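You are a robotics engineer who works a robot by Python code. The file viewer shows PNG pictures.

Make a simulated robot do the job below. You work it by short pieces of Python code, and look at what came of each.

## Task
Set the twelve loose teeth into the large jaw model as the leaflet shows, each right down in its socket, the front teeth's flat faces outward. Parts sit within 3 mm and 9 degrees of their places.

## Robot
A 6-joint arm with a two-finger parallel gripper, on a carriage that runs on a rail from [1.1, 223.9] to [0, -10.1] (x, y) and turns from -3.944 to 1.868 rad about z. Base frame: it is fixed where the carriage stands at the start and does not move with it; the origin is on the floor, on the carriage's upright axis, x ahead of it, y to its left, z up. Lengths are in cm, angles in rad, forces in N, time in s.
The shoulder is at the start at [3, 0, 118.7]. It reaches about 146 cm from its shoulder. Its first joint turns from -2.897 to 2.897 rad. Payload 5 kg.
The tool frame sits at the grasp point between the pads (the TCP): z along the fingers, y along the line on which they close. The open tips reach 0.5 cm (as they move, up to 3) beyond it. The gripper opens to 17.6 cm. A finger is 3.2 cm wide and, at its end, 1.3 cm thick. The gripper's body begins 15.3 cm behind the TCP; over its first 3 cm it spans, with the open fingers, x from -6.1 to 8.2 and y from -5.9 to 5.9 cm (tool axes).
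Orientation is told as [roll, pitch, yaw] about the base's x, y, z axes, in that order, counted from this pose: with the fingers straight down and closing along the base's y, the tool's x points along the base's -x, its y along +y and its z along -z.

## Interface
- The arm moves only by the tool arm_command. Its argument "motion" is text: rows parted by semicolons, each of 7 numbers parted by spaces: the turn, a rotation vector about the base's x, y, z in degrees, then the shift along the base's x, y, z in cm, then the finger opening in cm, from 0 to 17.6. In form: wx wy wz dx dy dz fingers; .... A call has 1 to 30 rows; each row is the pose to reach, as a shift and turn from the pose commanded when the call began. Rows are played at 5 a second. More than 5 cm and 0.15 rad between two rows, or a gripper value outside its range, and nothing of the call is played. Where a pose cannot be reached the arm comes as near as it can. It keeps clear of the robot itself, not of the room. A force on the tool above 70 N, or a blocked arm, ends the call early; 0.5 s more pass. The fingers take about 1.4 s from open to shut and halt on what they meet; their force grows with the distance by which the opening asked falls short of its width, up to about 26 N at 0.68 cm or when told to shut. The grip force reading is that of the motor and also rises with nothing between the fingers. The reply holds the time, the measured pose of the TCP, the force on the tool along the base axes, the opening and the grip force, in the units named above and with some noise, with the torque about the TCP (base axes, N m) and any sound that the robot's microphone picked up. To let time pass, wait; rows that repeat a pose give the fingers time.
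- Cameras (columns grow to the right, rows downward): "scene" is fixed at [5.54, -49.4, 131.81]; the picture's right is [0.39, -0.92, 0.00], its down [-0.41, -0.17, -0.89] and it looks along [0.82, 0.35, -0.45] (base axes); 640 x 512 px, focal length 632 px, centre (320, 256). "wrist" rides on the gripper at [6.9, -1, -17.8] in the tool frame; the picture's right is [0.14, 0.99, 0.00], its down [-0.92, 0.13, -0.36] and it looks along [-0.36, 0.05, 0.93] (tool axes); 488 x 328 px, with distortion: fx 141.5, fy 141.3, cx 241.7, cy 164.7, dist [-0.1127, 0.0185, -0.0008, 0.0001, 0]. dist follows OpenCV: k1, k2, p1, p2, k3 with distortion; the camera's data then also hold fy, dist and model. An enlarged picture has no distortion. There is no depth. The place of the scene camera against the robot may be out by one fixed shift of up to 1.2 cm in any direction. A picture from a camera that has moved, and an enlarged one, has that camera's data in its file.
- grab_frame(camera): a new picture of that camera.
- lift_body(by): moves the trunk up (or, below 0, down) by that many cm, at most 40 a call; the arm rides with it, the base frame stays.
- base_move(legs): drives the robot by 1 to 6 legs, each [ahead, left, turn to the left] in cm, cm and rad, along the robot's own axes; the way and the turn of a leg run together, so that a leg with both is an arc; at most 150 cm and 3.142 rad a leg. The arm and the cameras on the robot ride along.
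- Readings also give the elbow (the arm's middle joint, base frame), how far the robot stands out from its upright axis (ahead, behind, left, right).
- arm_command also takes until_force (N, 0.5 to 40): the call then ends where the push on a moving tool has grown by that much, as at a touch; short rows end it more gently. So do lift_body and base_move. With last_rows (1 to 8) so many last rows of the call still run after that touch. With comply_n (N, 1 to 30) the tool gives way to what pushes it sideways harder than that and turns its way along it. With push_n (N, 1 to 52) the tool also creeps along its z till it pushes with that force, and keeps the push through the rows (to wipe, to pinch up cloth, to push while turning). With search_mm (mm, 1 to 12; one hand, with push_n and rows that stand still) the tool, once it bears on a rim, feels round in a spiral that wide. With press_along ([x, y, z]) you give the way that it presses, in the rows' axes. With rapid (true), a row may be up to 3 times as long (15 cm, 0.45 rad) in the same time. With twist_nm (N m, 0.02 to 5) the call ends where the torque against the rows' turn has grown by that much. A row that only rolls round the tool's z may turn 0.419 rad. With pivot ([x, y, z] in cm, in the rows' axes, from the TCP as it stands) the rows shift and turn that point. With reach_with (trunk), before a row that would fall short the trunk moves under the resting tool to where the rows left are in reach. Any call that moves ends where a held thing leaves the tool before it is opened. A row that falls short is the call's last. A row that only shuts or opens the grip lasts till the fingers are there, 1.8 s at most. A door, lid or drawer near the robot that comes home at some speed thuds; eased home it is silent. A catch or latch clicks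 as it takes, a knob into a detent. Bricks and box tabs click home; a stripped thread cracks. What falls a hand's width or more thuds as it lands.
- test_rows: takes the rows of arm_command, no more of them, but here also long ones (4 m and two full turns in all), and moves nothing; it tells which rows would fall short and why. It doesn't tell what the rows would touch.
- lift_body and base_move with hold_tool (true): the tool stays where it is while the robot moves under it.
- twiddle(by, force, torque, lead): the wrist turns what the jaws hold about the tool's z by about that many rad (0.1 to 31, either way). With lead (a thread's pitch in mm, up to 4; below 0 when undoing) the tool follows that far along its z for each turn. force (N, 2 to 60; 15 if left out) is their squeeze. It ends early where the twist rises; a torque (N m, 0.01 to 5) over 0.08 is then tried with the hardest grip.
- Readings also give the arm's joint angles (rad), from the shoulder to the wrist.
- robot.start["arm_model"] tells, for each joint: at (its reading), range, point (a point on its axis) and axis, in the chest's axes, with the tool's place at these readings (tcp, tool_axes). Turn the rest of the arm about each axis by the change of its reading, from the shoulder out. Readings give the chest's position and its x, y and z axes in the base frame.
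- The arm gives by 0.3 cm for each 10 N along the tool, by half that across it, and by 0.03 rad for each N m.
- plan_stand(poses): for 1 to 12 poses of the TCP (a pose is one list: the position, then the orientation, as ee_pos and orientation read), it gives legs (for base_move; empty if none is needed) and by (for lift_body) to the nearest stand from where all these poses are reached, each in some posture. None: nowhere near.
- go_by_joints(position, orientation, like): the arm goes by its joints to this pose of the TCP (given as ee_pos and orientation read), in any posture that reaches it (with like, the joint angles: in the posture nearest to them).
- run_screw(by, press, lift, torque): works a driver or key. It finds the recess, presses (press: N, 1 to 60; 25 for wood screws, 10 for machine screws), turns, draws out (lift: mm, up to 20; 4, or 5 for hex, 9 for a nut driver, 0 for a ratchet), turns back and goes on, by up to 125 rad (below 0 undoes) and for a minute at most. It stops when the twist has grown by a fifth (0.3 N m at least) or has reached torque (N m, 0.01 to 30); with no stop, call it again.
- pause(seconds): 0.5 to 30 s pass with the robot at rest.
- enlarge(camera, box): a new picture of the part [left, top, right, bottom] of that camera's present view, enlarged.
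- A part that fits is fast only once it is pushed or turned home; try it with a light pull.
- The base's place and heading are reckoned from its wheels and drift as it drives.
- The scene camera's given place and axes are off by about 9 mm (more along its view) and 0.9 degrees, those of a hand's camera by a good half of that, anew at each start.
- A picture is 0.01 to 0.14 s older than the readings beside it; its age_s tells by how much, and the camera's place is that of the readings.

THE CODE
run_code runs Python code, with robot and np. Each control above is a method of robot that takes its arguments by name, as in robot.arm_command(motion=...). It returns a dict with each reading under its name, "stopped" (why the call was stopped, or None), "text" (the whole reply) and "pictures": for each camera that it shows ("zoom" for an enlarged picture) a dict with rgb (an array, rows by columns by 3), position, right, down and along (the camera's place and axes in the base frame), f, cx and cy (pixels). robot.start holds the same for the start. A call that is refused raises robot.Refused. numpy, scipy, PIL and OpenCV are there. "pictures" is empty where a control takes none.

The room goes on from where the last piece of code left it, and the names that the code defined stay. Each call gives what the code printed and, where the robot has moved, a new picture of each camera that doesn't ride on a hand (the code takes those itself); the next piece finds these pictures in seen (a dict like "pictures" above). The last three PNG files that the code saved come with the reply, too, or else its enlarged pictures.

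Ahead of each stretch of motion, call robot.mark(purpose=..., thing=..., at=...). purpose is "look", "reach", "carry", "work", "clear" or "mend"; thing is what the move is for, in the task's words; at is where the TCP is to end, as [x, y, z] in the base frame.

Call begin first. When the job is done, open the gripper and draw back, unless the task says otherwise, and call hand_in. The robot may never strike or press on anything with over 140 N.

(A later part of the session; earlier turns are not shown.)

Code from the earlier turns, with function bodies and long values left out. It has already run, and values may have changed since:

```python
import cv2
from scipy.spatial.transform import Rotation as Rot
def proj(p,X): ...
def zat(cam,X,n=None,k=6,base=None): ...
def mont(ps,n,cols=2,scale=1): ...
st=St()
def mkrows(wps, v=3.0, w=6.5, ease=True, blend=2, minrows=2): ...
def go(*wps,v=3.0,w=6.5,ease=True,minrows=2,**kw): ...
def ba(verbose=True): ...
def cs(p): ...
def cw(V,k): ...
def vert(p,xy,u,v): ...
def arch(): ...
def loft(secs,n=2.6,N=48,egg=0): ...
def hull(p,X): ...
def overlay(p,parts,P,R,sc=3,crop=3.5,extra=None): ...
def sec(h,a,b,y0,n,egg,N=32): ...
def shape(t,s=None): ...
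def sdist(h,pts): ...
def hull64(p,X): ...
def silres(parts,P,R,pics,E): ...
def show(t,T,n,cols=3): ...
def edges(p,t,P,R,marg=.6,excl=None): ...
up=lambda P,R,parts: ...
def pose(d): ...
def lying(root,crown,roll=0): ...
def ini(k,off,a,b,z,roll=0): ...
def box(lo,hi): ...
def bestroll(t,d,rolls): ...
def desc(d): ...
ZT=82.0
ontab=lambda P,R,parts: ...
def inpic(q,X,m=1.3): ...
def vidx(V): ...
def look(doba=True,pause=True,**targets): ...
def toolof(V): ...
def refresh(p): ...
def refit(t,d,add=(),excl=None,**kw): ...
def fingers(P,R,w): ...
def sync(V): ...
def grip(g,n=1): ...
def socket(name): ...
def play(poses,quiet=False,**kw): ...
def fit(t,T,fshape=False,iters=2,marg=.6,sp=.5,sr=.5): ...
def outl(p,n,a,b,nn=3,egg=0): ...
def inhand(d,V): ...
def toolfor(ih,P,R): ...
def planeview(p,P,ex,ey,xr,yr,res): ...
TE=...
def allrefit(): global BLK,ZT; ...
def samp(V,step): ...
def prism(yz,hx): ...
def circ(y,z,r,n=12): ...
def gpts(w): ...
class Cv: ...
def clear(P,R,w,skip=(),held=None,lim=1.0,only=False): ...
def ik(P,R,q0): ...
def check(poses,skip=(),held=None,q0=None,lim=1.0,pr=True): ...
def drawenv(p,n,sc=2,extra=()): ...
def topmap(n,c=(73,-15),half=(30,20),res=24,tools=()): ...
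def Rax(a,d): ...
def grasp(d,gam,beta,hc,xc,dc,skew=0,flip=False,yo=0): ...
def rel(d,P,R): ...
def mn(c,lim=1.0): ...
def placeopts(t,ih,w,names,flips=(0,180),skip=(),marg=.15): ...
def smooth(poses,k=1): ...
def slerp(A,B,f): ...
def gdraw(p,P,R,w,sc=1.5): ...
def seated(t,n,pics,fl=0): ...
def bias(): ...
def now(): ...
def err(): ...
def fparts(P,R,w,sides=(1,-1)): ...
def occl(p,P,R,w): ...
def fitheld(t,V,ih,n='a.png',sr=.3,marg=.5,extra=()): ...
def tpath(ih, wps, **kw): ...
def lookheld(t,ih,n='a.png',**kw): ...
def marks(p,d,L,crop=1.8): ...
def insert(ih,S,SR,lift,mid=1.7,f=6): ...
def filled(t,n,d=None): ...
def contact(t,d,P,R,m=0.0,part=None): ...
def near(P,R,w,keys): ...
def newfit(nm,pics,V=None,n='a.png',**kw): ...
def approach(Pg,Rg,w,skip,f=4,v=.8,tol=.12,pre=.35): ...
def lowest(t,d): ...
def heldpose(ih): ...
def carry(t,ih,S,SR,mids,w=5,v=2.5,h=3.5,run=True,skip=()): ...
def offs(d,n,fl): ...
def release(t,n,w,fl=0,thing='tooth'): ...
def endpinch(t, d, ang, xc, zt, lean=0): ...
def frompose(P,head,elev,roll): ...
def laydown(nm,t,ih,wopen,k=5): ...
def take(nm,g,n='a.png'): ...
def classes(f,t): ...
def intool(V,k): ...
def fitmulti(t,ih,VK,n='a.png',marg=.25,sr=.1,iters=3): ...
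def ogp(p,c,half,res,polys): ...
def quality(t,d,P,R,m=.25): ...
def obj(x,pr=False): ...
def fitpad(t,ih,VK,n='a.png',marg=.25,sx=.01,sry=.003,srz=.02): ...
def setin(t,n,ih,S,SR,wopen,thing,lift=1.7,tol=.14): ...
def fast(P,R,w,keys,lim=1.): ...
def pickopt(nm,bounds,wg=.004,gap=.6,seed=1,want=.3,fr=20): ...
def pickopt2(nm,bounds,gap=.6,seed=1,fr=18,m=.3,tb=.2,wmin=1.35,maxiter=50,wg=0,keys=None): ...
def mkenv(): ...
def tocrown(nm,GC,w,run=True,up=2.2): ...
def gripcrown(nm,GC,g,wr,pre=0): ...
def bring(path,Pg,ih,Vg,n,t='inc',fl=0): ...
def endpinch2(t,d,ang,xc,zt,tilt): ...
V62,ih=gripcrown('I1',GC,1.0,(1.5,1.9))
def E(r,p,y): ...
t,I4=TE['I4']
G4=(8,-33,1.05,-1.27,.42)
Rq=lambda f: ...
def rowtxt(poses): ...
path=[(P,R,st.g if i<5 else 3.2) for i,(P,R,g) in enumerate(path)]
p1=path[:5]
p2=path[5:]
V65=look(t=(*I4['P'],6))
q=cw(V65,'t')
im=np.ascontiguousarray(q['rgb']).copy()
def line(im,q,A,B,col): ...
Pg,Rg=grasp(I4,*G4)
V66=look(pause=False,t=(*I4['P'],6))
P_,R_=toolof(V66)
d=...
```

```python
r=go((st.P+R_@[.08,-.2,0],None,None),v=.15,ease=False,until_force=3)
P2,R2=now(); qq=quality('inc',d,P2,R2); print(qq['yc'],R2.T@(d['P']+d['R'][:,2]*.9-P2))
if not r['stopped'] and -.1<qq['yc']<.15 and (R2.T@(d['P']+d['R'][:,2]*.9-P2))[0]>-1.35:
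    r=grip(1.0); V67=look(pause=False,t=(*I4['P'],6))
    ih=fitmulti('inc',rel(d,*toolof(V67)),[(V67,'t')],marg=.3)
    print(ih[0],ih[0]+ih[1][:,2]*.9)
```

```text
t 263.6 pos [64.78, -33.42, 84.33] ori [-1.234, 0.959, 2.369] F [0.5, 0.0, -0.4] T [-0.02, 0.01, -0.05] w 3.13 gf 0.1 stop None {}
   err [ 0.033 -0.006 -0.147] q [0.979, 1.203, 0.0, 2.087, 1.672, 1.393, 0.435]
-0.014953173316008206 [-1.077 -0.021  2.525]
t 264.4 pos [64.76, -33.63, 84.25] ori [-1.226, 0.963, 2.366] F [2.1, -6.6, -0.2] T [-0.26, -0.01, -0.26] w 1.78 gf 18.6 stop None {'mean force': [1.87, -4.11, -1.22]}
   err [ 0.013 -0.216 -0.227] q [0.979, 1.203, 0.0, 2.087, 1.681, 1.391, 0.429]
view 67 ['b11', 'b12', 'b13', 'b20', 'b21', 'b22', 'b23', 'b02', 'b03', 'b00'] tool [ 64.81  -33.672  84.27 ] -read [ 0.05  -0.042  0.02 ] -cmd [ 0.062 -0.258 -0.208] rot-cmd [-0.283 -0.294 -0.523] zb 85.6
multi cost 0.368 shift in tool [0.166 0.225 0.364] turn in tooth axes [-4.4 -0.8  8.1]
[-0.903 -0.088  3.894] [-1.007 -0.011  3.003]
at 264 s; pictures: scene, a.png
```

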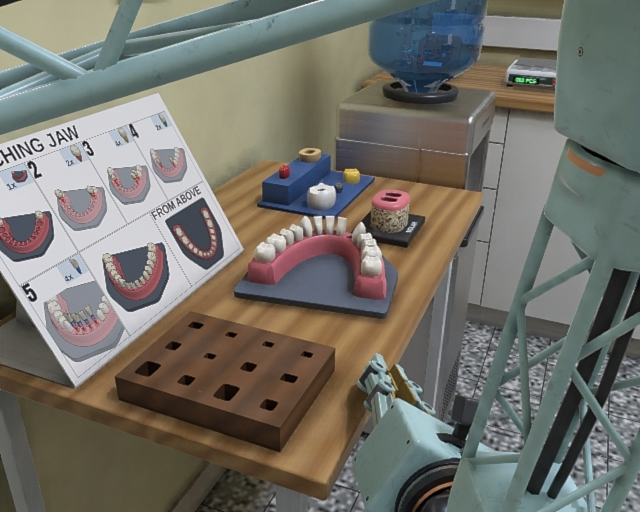

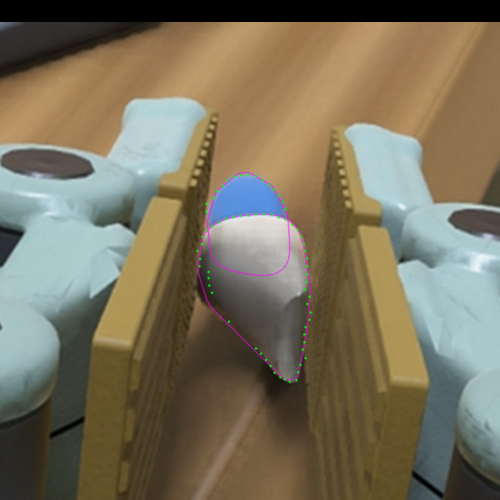

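```python
P_,R_=toolof(V67)
for dz in (0,.15,.3):
    P0=d['P']+dz*R_[:,2]
    d2=dict(P=P0.copy(),R=heldpose(ih)['R'].copy(),pics=[cw(V67,'t')],con=lambda P,R,parts:np.r_[(R_[:,2]@(P-P0))/.005]); c=fit('inc',[d2],marg=.25)
    print(dz,c,desc(d2),R_.T@(d2['P']+d2['R'][:,2]*.9-P_),quality('inc',d2,P_,R_), 'low',(np.concatenate(shape('inc'))@d2['R'].T+d2['P'])[:,2].min())
V67['sc']=zat('scene',d['P'])
mont([V66['t'],V67['t'],V67['sc'],V62['t']],'a.png',2,1.5)
```

```text
0 0.356 (array([ 67.47, -31.58,  83.  ]), 'head', -150.4, 'elev', 3.5, 'roll', -27.6) [-0.886 -0.04   2.638] {'w': np.float64(1.752872735951533), 'loss': np.float64(0.06152527390480422), 'fric': np.float64(33.0421338019735), 'yc': np.float64(-0.016400280530130373), 'c': (array([0.31, 0.78, 2.08]), array([-0.16, -0.78,  0.9 ]))} low 82.187205926773
0.15 0.321 (array([ 67.58, -31.49,  82.93]), 'head', -150.5, 'elev', 3.2, 'roll', -27.5) [-0.94  -0.034  2.788] {'w': np.float64(1.7108423437969589), 'loss': np.float64(0.04864479093186391), 'fric': np.float64(30.245700193447828), 'yc': np.float64(0.011518641190267576), 'c': (array([0.31, 0.78, 2.08]), array([-0.17, -0.76,  1.04]))} low 82.10438602852537
0.3 0.29 (array([ 67.7 , -31.41,  82.86]), 'head', -150.3, 'elev', 3.0, 'roll', -29.1) [-0.986 -0.018  2.939] {'w': np.float64(1.6725536992005112), 'loss': np.float64(0.05010485752775673), 'fric': np.float64(26.71015134612226), 'yc': np.float64(0.04391426366617657), 'c': (array([0.26, 0.78, 2.08]), array([-0.12, -0.75,  1.18]))} low 82.01956546410054
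at 264 s; pictures: a.png
```

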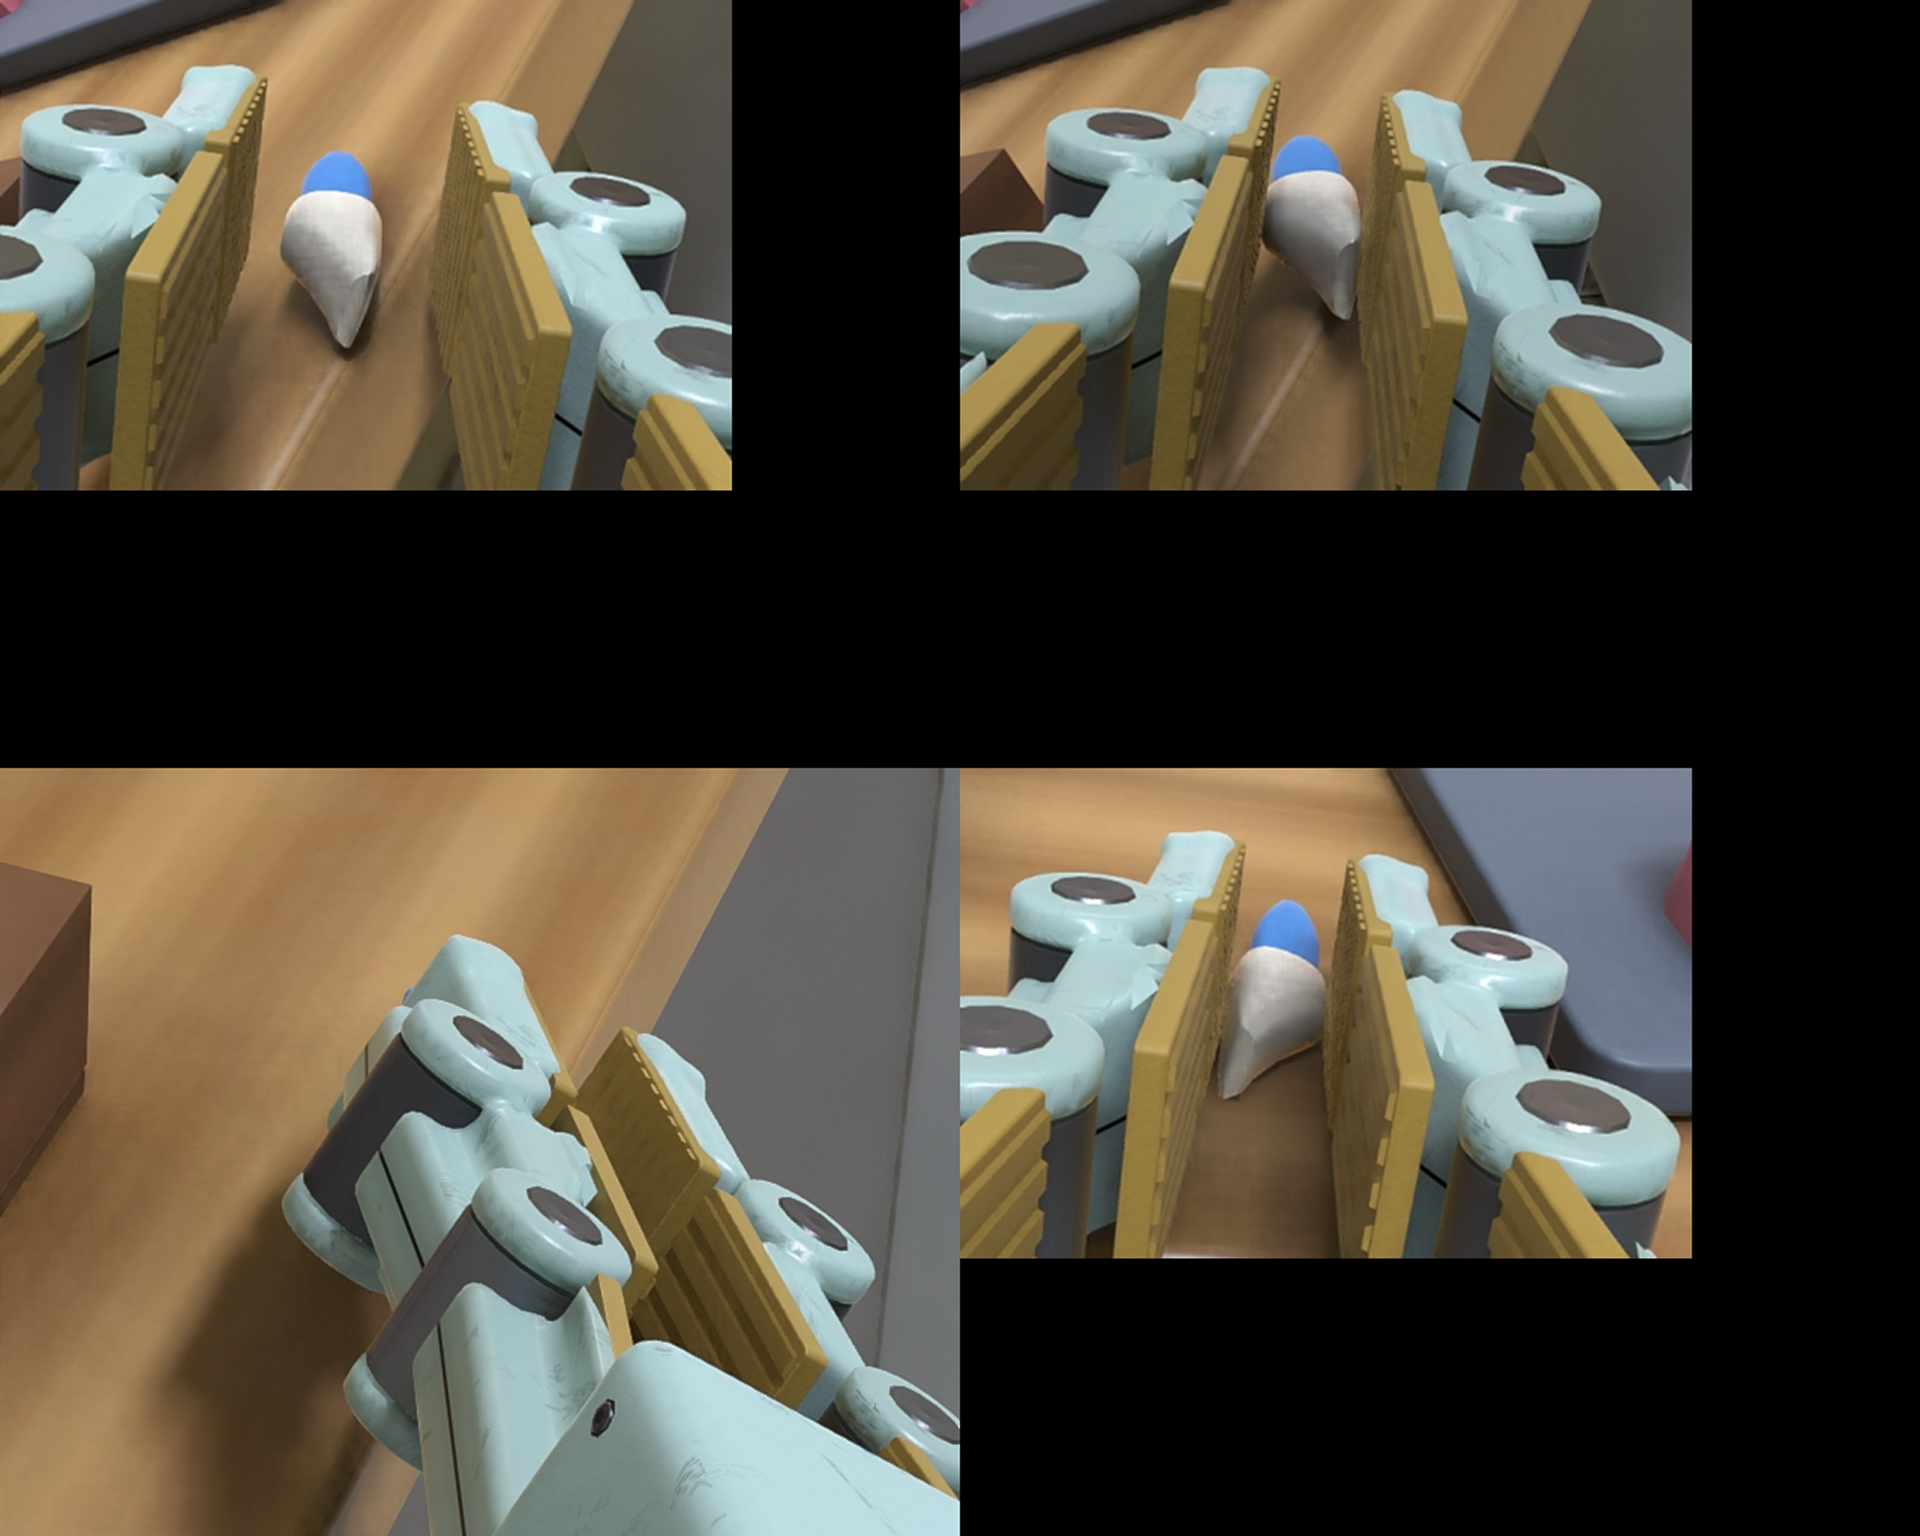

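```python
P0=d['P']+.12*R_[:,2]
d2=dict(P=P0.copy(),R=heldpose(ih)['R'].copy(),pics=[cw(V67,'t')],con=lambda P,R,parts:np.r_[(R_[:,2]@(P-P0))/.005]); c=fit('inc',[d2],marg=.25)
ih=rel(d2,P_,R_); del TE['I4']; mkenv()
placeopts('inc',ih,1.78,['R2'],(0,),marg=.1)
S,SR=socket('R2'); X=st.P+st.R@ih[0]
path,Pg=carry('inc',ih,S,SR,[(X+[0.1,0,1.3],0),([70.5,-28.5,87],.08),([78,-23,92.5],.4),([90,-18.5,95],.85)],w=5,h=3.8)
```

```text
R2 0 lift 1.8 {'R3': 0.92, 'L1': 0.55, 'R1': 0.1} eul [   5.   -6. -118.] q [ 0.12  0.98  1.32 -0.18  0.81  2.06]
25 rows; clear {'table': (0.37, 0), 'R3': (0.97, 24), 'R1': (0.95, 24), 'gum': (0.94, 24), 'L1': (1.51, 24)} 
  q end [ 0.122  0.941  0.     1.316 -0.175  0.858  2.052] max step [0.042 0.053 0.082 0.159 0.072 0.139] limit margin [1.883 0.856 0.453 1.181 0.616 0.95 ] min|j6| 0.59
every row is in reach
at 264 s; pictures: scene
```

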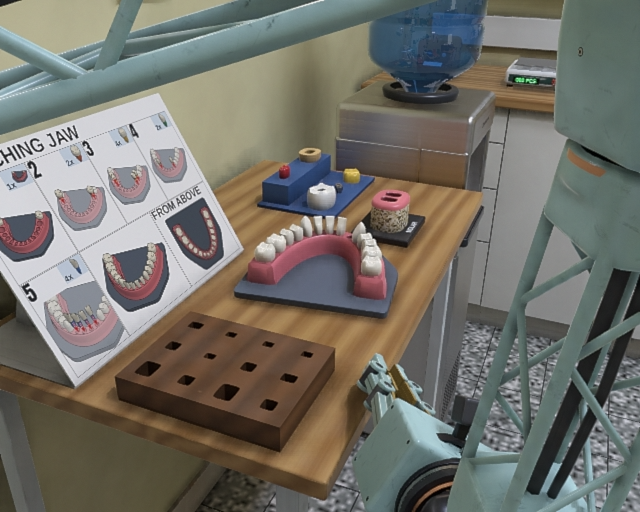

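```python
robot.mark(purpose='carry',thing='incisor',at=(Pg+[0,0,1.8]).tolist()); r=play(path)
X=st.P+st.R@ih[0]; V68=look(t=(*X,6)); V68['sc']=zat('scene',X)
ih=fitmulti('inc',ih,[(V68,'sc'),(V68,'t')],marg=.3)
offs(heldpose(ih),'R2',0); print(ih[0])
placeopts('inc',ih,st.last['grip_width'],['R2'],(0,),marg=.1)
```

```text
t 269.8 pos [97.29, -15.91, 93.62] ori [0.08, -0.112, -2.066] F [-0.5, -1.3, -0.3] T [0.0, 0.0, 0.0] w 1.72 gf 17.8 stop None {}
   err [-0.038  0.034 -0.343] q [0.122, 0.942, 0.0, 1.319, -0.175, 0.853, 2.053]
view 68 ['b00', 'b11', 'b12', 'b20', 'b21', 'b22', 'b02', 'b03', 'b13', 'b23'] tool [ 97.223 -15.918  93.729] -read [-0.037  0.002  0.079] -cmd [-0.104  0.026 -0.235] rot-cmd [0.055 0.121 0.026] zb 85.6
multi cost 0.749 shift in tool [-0.061  0.011 -0.154] turn in tooth axes [ 1.6  1.4 -5.2]
to socket [-0.137 -0.011  3.727] [ 0.672 -1.803 -5.192]
[-0.892 -0.099  3.496]
R2 0 lift 1.7 {'L1': 0.52, 'R1': 0.13} eul [   3.   -8. -113.] q [ 0.12  0.99  1.3  -0.2   0.85  1.98]
at 270 s; pictures: scene, a.png
```

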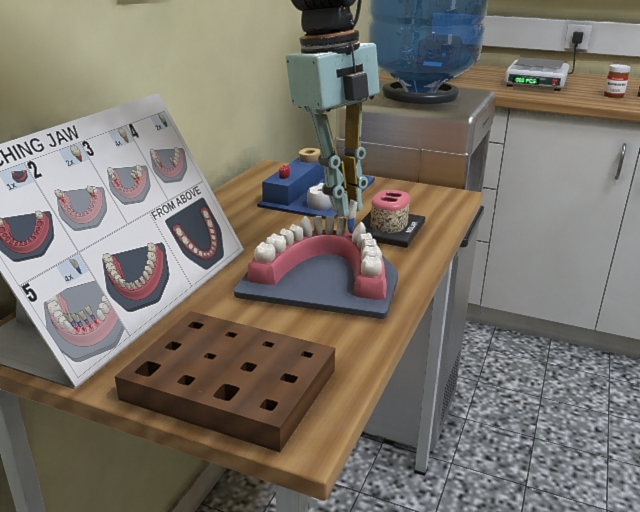

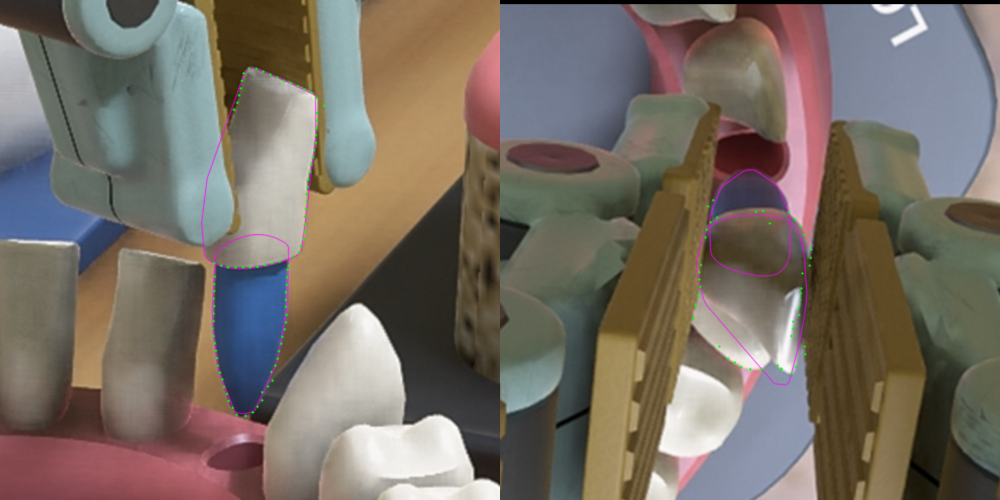

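```python
ihA=ih
ihB=fitmulti('inc',rel(d2,P_,R_),[(V68,'sc'),(V67,'t')],marg=.2); offs(heldpose(ihB),'R2',0); print(ihB[0])
mont([V68['t']['rgb'][40:290,120:370],V67['t']['rgb'][20:270,110:360]],'b.png',2,3.5)
```

```text
multi cost 0.436 shift in tool [ 0.01   0.052 -0.1  ] turn in tooth axes [-0.  -0.2 -2.9]
to socket [-0.066  0.025  3.669] [-0.149  0.245 -2.868]
[-0.821 -0.058  3.55 ]
at 270 s; pictures: a.png, b.png
```

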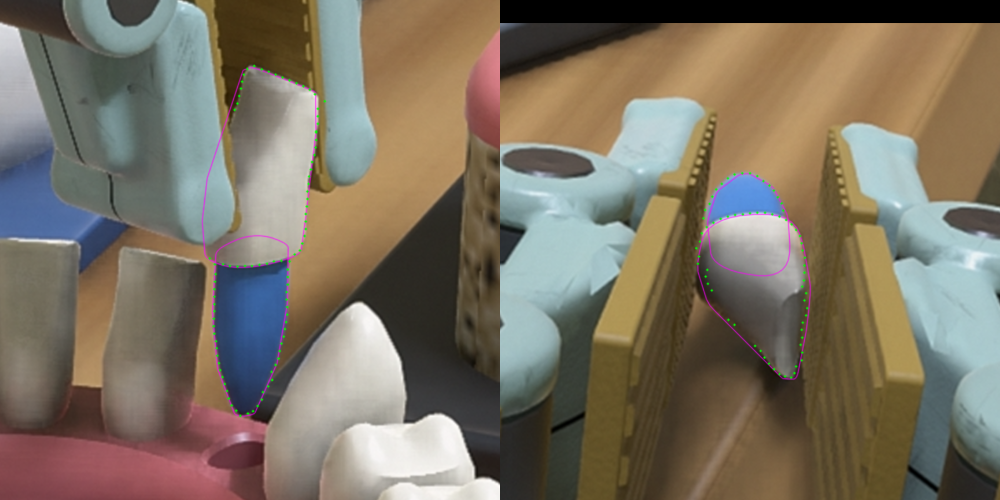

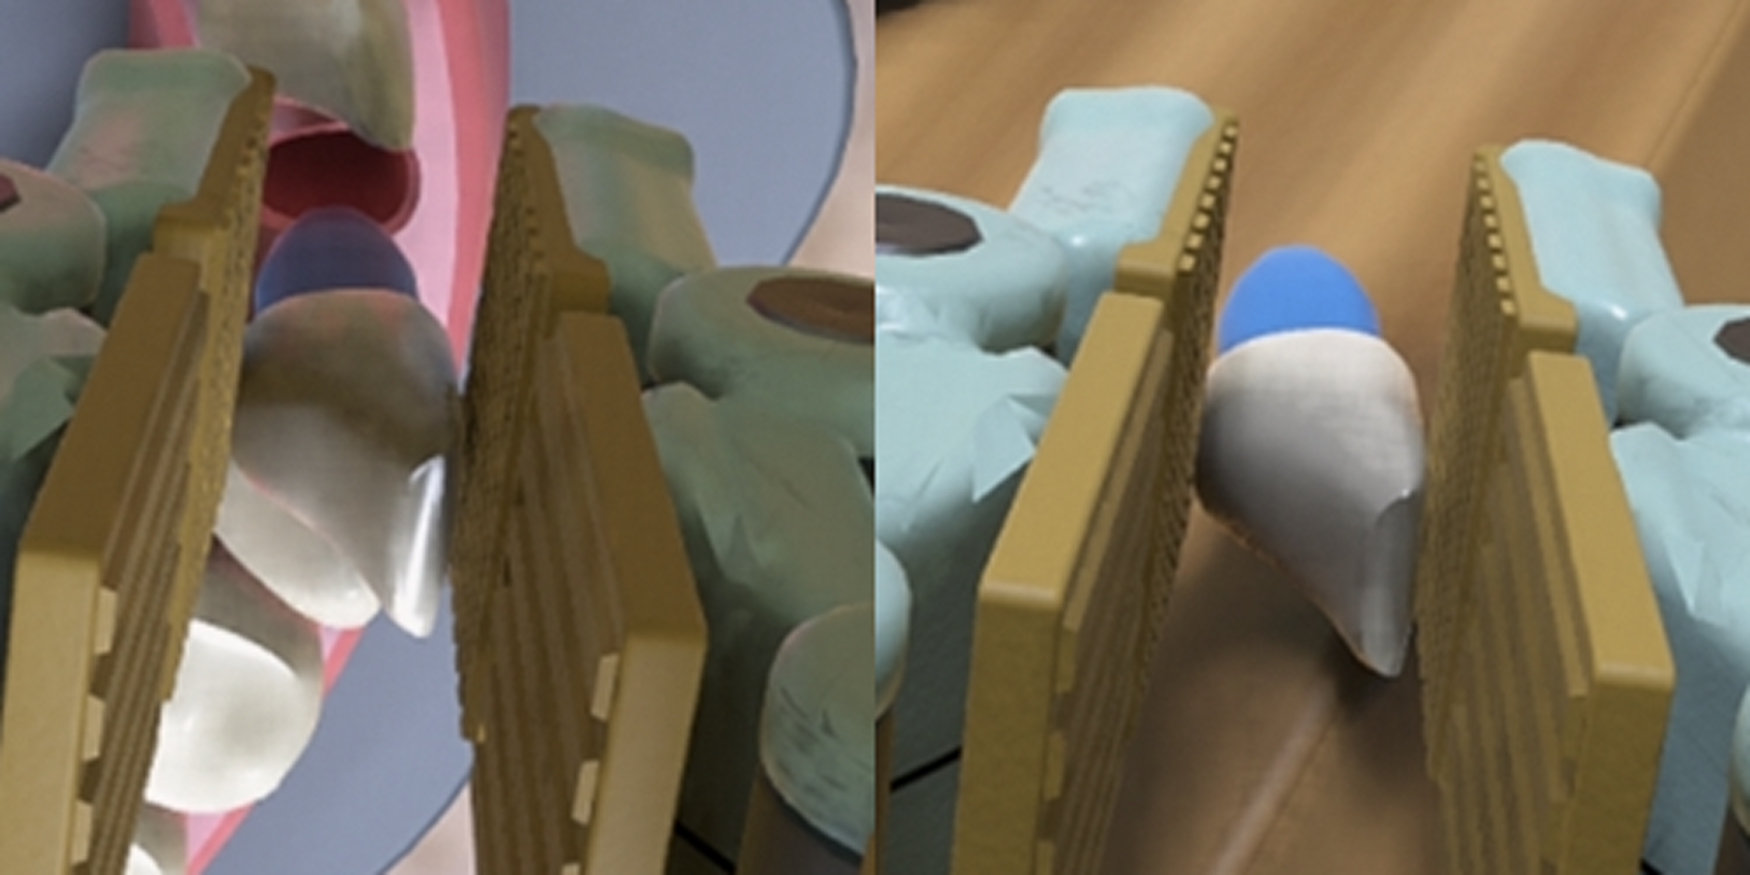

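```python
ih=ihB; Pg,Rg=toolfor(ih,S,SR)
cl=[[clear(Pg+[0,0,l],Rg,w) for w in (1.72,2.3)] for l in (1.7,1.9,2.1)]; print(cl)
if min(mn(cl[1][0]),mn(cl[1][1]))>.1:
    V69=setin('inc','R2',ih,S,SR,2.3,'incisor',lift=1.9,tol=.13)
```

```text
[[{'R3': 0.9, 'L1': 0.57, 'R1': 0.13}, {'R3': 0.97, 'L1': 0.58, 'R1': 0.38}], [{'R3': 0.93, 'L1': 0.63, 'R1': 0.22}, {'L1': 0.63, 'R1': 0.46}], [{'L1': 0.7, 'R1': 0.31}, {'L1': 0.71, 'R1': 0.55}]]
t 271.7 pos [97.41, -15.82, 92.14] ori [0.084, -0.105, -2.017] F [-0.4, -0.7, -0.2] T [0.02, -0.03, 0.03] w 1.72 gf 17.7 stop None {}
   err [0.133 0.13  0.034] q [0.124, 0.953, 0.0, 1.335, -0.171, 0.813, 2.005]
  offset [0.159 0.116 2.154]
[0.173 0.12  2.151]
t 272.4 pos [97.01, -16.03, 91.9] ori [0.084, -0.105, -2.017] F [0.1, -0.1, -0.9] T [0.02, -0.01, -0.01] w 1.72 gf 17.7 stop None {}
   err [-0.147  0.003 -0.206] q [0.126, 0.953, 0.0, 1.339, -0.171, 0.812, 2.004]
[-0.227 -0.09   1.911]
at 272 s; pictures: scene
```

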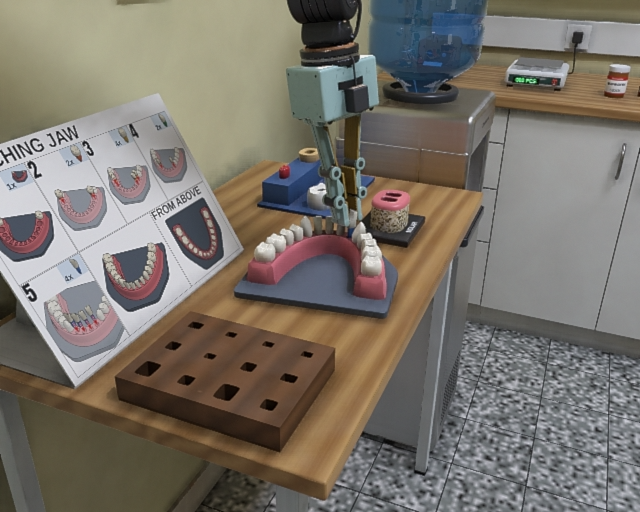

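```python
X=heldpose(ih)['P']; V69=look(pause=False,t=(*X,6)); V69['sc']=zat('scene',X)
ih=fitmulti('inc',ih,[(V68,'sc'),(V69,'sc'),(V67,'t')],marg=.2); offs(heldpose(ih),'R2',0)
print([clear(*now(),w) for w in (1.72,2.3,2.6)])
mont([V69['t'],V69['sc']],'b.png',2,1.4)
```

```text
view 69 ['b00', 'b11', 'b12', 'b20', 'b21', 'b22', 'b02', 'b13', 'b23', 'b03'] tool [ 97.141 -15.977  91.984] -read [0.131 0.053 0.084] -cmd [-0.015  0.057 -0.122] rot-cmd [ 0.132 -0.215 -0.046] zb 85.6
multi cost 0.445 shift in tool [-0.002  0.005 -0.004] turn in tooth axes [ 0.   0.2 -1.2]
to socket [-0.053 -0.041  1.921] [ 0.203 -0.345 -1.265]
[{'R3': 0.88, 'L1': 0.69, 'R1': 0.26}, {'R3': 0.95, 'L1': 0.7, 'R1': 0.5}, {'R3': 0.98, 'L1': 0.72, 'R1': 0.63}]
at 272 s; pictures: a.png, b.png
```

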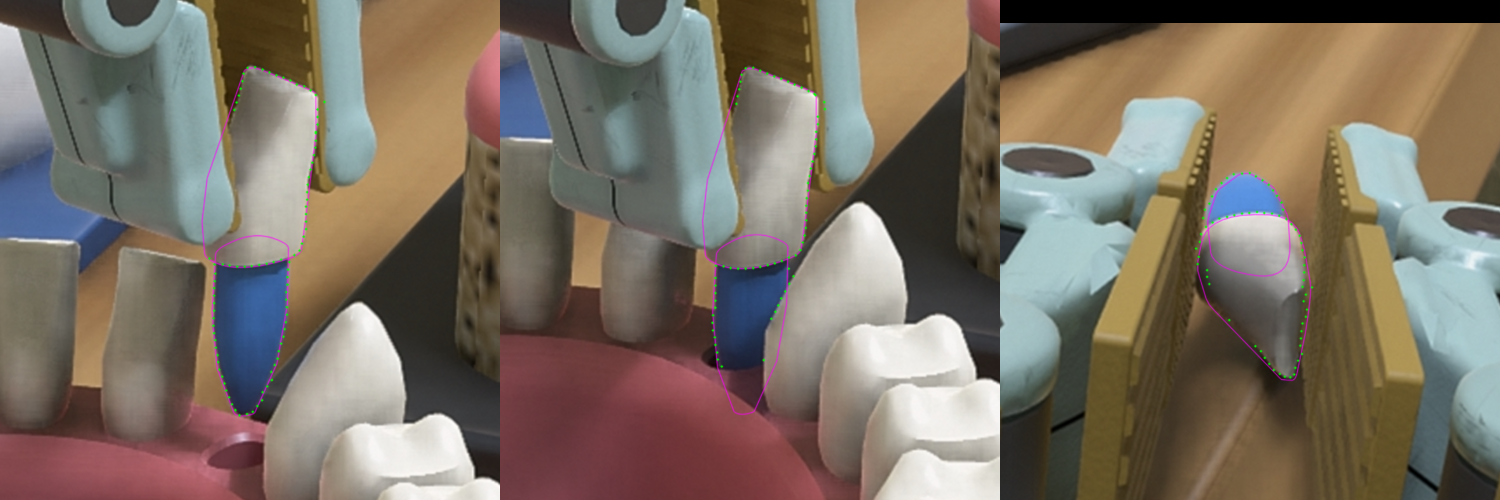

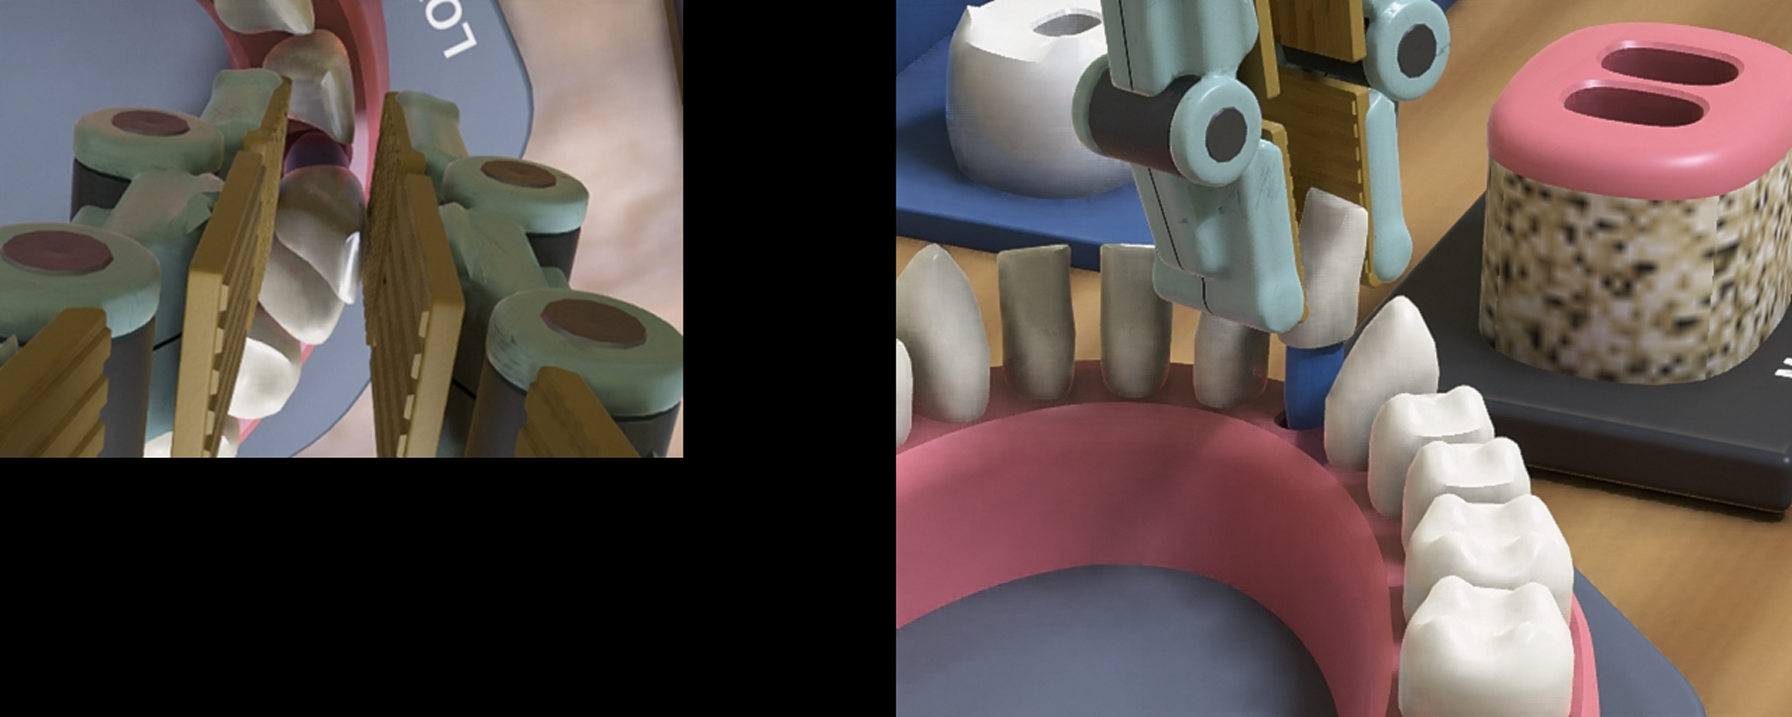

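```python
V70=release('inc','R2',2.3,thing='incisor')
mont([V70['t'],V70['sc']],'b.png',2,1.4)
```

```text
t 273.2 pos [97.02, -16.03, 91.92] ori [0.084, -0.103, -2.012] F [-0.3, 0.2, 0.0] T [-0.02, 0.01, -0.01] w 2.3 gf 0.0 stop None {'mean force': [-0.29, 0.21, -0.19]}
   err [-0.137  0.003 -0.186] q [0.126, 0.953, 0.0, 1.339, -0.171, 0.812, 1.998]
view 70 ['b00', 'b11', 'b12', 'b20', 'b21', 'b22', 'b02', 'b13', 'b23', 'b03'] tool [ 97.139 -15.992  92.003] -read [0.119 0.038 0.083] -cmd [-0.018  0.041 -0.102] rot-cmd [ 0.151 -0.211  0.254] zb 85.6
R2 cost 0.894 off [-0.051  0.062  0.054] rot [ 0.3 -0.1  4.1]
at 273 s; pictures: scene, a.png, b.png
```

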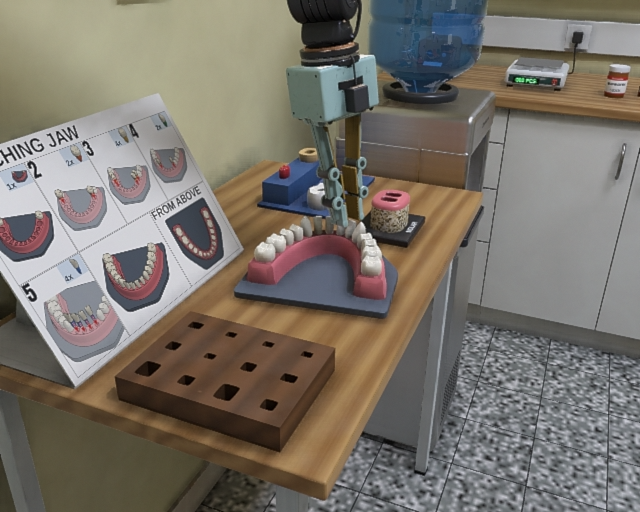

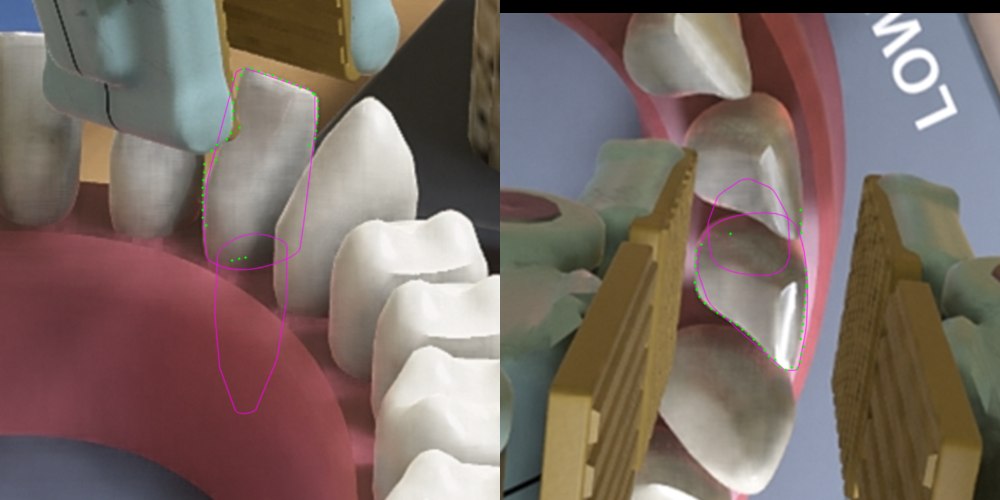

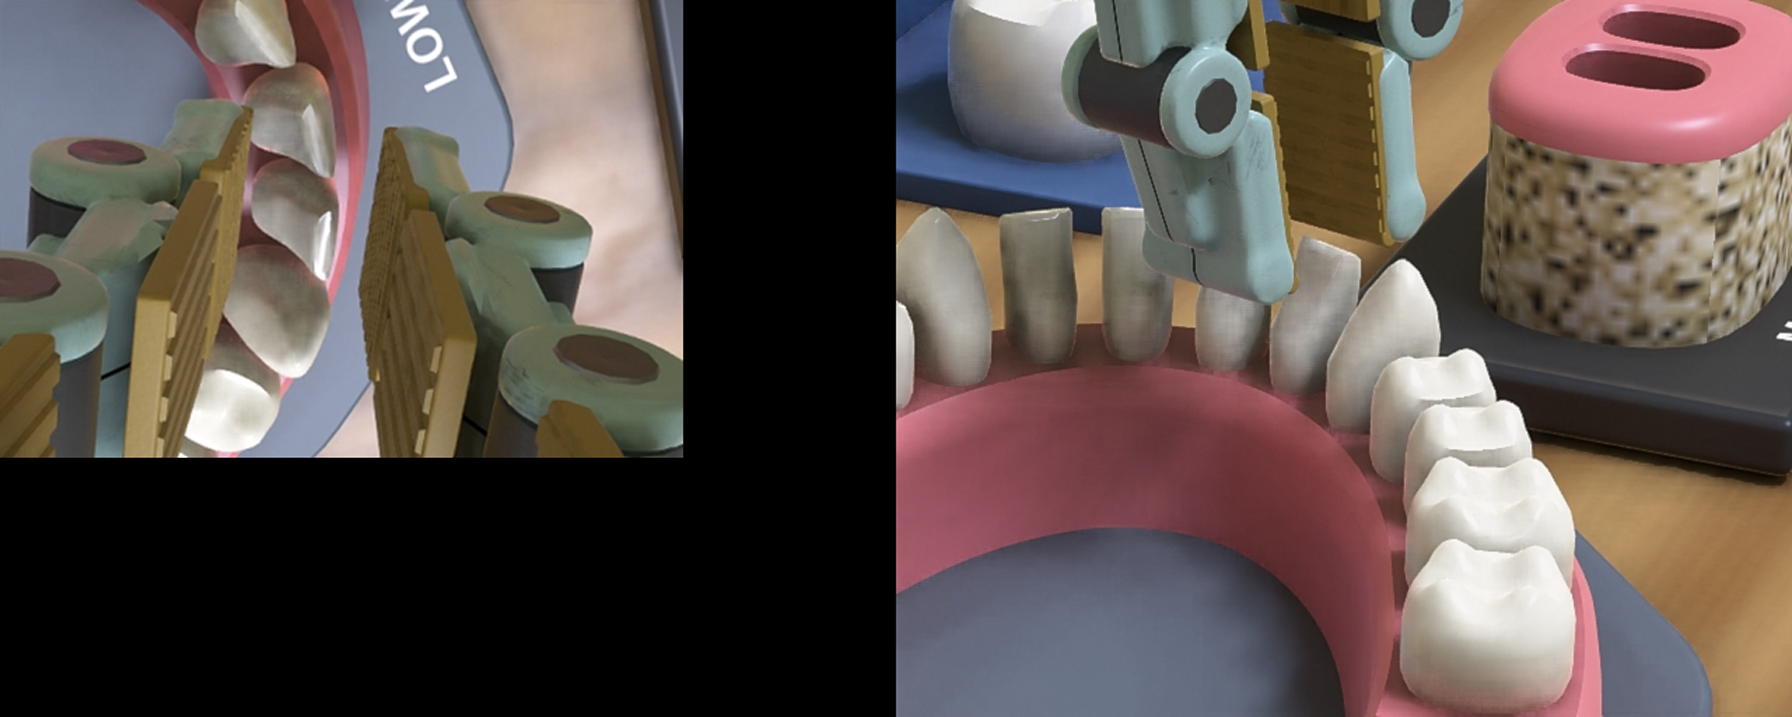

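```python
filled('inc','R2')
Pe=np.array([90.,-25.,103.])
path=smooth(mkrows([(st.P+[0,0,3.5],None,None),(Pe,None,8)],v=2))
check(path,lim=3)
robot.mark(purpose='clear',thing='jaw model',at=Pe.tolist()); r=play(path)
C=np.array([89.5,-15.5,88])
V71=look(t=(*C,3)); V71['sc']=zat('scene',C,k=3.6)
mont([V71['t']],'a.png',1,2.5); mont([V71['sc']],'b.png',1,2)
```

```text
11 rows; clear {'gum': (2.9, 0), 'R4': (2.82, 0), 'R3': (1.32, 0), 'L2': (2.25, 0), 'L1': (1.04, 0), 'R1': (0.76, 0), 'R2': (0.7, 0)} 
  q end [ 0.236  0.779  0.     1.461 -0.163  0.851  1.88 ] max step [0.016 0.02  0.022 0.003 0.016 0.016] limit margin [2.626 1.106 1.105 2.689 1.151 1.   ] min|j6| 0.81
t 275.9 pos [90.06, -25.09, 102.72] ori [0.084, -0.107, -2.013] F [-0.5, -0.4, -0.7] T [0.03, 0.05, -0.02] w 8.01 gf 0.1 stop None {}
   err [ 0.06 -0.09 -0.28] q [0.237, 0.782, 0.0, 1.464, -0.162, 0.841, 1.874]
view 71 ['b00', 'b02', 'b11', 'b12', 'b20', 'b21', 'b22', 'b03', 'b13', 'b23'] tool [ 90.038 -25.111 102.761] -read [-0.012 -0.001  0.031] -cmd [ 0.038 -0.111 -0.239] rot-cmd [-0.055 -0.091  0.237] zb 85.6
at 276 s; pictures: scene, a.png, b.png
```

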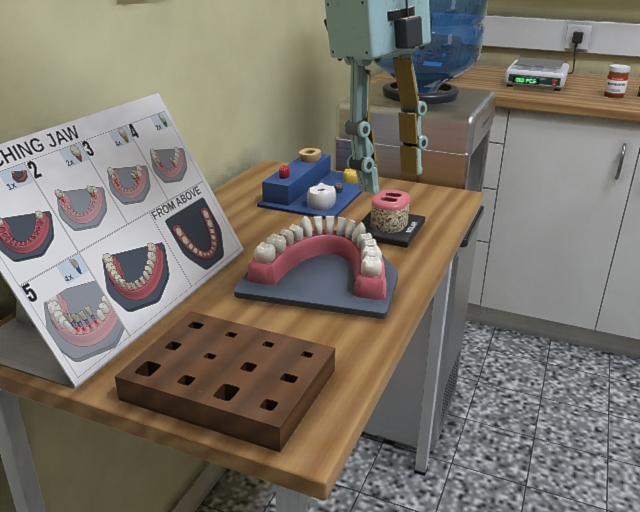

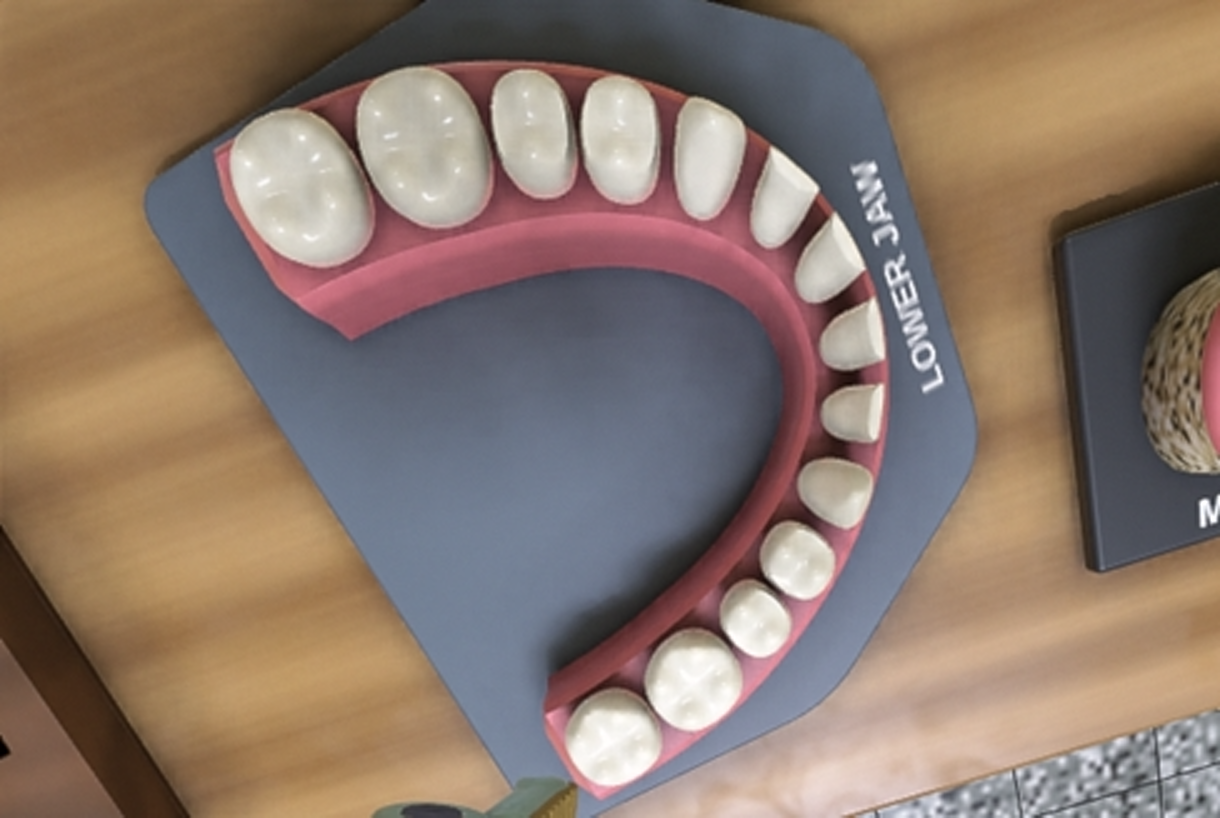

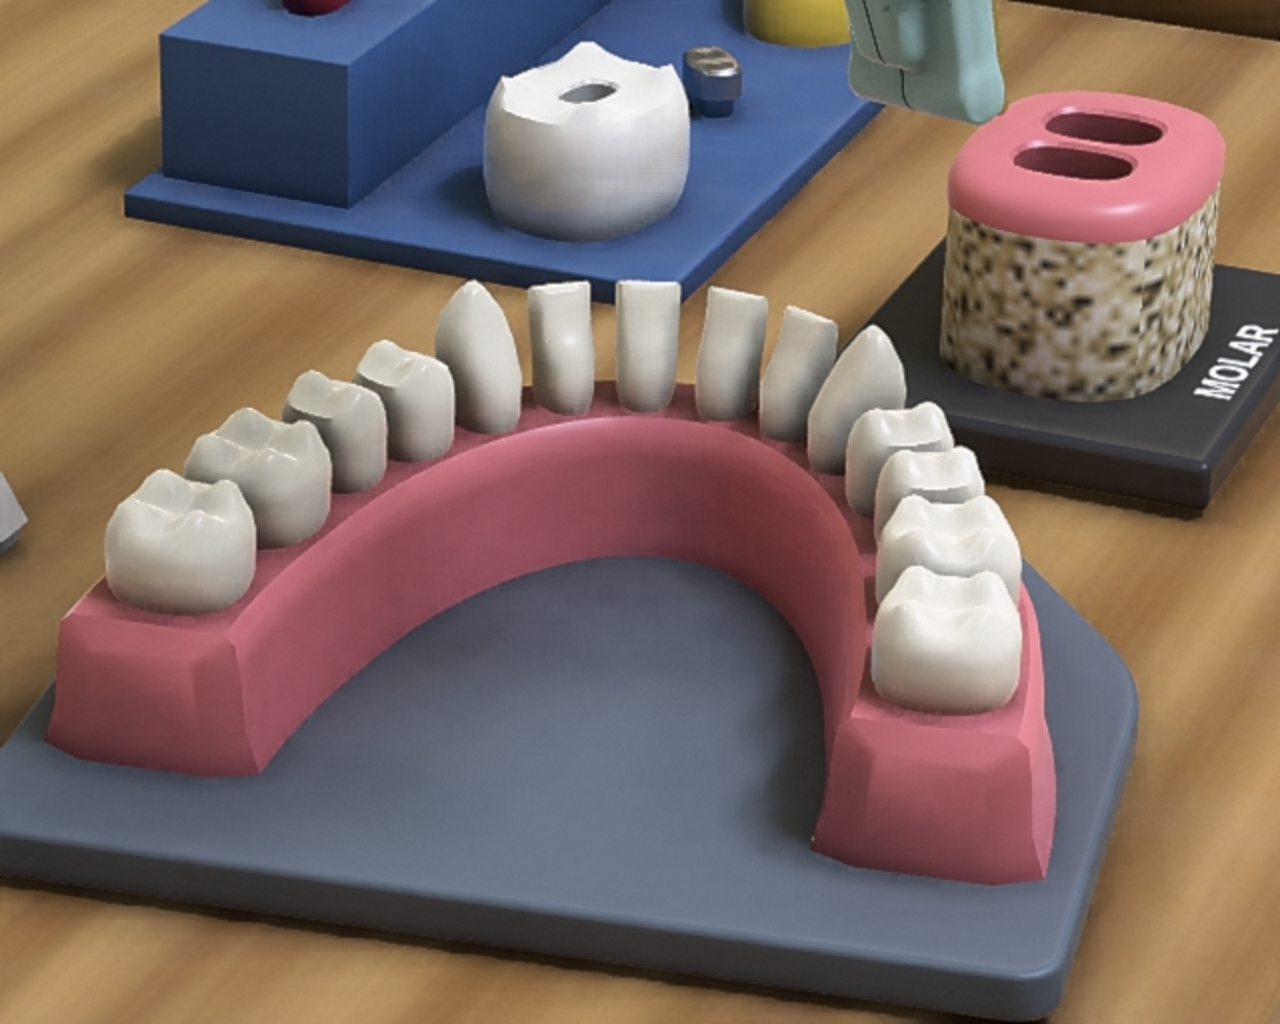

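```python
TY={'1':'inc','2':'inc','3':'can','4':'pre','5':'pre','6':'mol','7':'mol'}
ims=[]
for n in ['L6','L5','L4','L3','L2','L1','R1','R2','R3','R4','R5','R6']:
    S,SR=socket(n); t=TE[n][0]
    V71['w'+n]=zat('wrist',S+[0,0,1.3]); sc=zat('scene',S+[0,0,1.3])
    dd=seated(t,n,[cs(sc),cw(V71,'w'+n)])
    ims.append(overlay(dd['pics'][1],shape(t),S,SR))
mont(ims,'a.png',4,.8)
z1=robot.enlarge(camera='scene',box=[150,175,260,280])['pictures']['zoom']; z2=robot.enlarge(camera='scene',box=[80,225,190,320])['pictures']['zoom']
cur=robot.grab_frame(camera='scene')['pictures']['scene']
mont([z1,z2,robot.start['pictures']['scene'],cur],'b.png',2,1.3)
```

```text
L6 cost 0.503 off [-0.019 -0.031  0.011] rot [ 0.3 -0.3  1.5]
L5 cost 0.655 off [-0.002 -0.018  0.106] rot [ 0.   1.  -0.3]
L4 cost 0.556 off [-0.024 -0.028  0.097] rot [-0.3  0.9 -1.9]
L3 cost 0.374 off [-0.067 -0.021  0.111] rot [ 1.  -0.3 -0.7]
L2 cost 0.169 off [-0.016 -0.009  0.093] rot [ 0.2 -0.5  0.1]
L1 cost 0.215 off [-0.063 -0.012  0.085] rot [ 0.3 -0.2 -0.2]
R1 cost 0.343 off [-0.068  0.005  0.082] rot [-0.   0.2 -1.6]
R2 cost 0.397 off [-0.067  0.064  0.06 ] rot [ 0.1  0.2 -0.3]
R3 cost 0.306 off [-0.033  0.019  0.089] rot [ 0.5 -0.   1. ]
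R4 cost 0.467 off [-0.024 -0.     0.086] rot [-0.6 -0.2  2.3]
R5 cost 0.928 off [ 0.023 -0.056  0.071] rot [ 0.5 -0.8  0.3]
R6 cost 0.359 off [-0.018 -0.004 -0.022] rot [ 0.2  0.4 -1.3]
at 276 s; pictures: a.png, b.png
```

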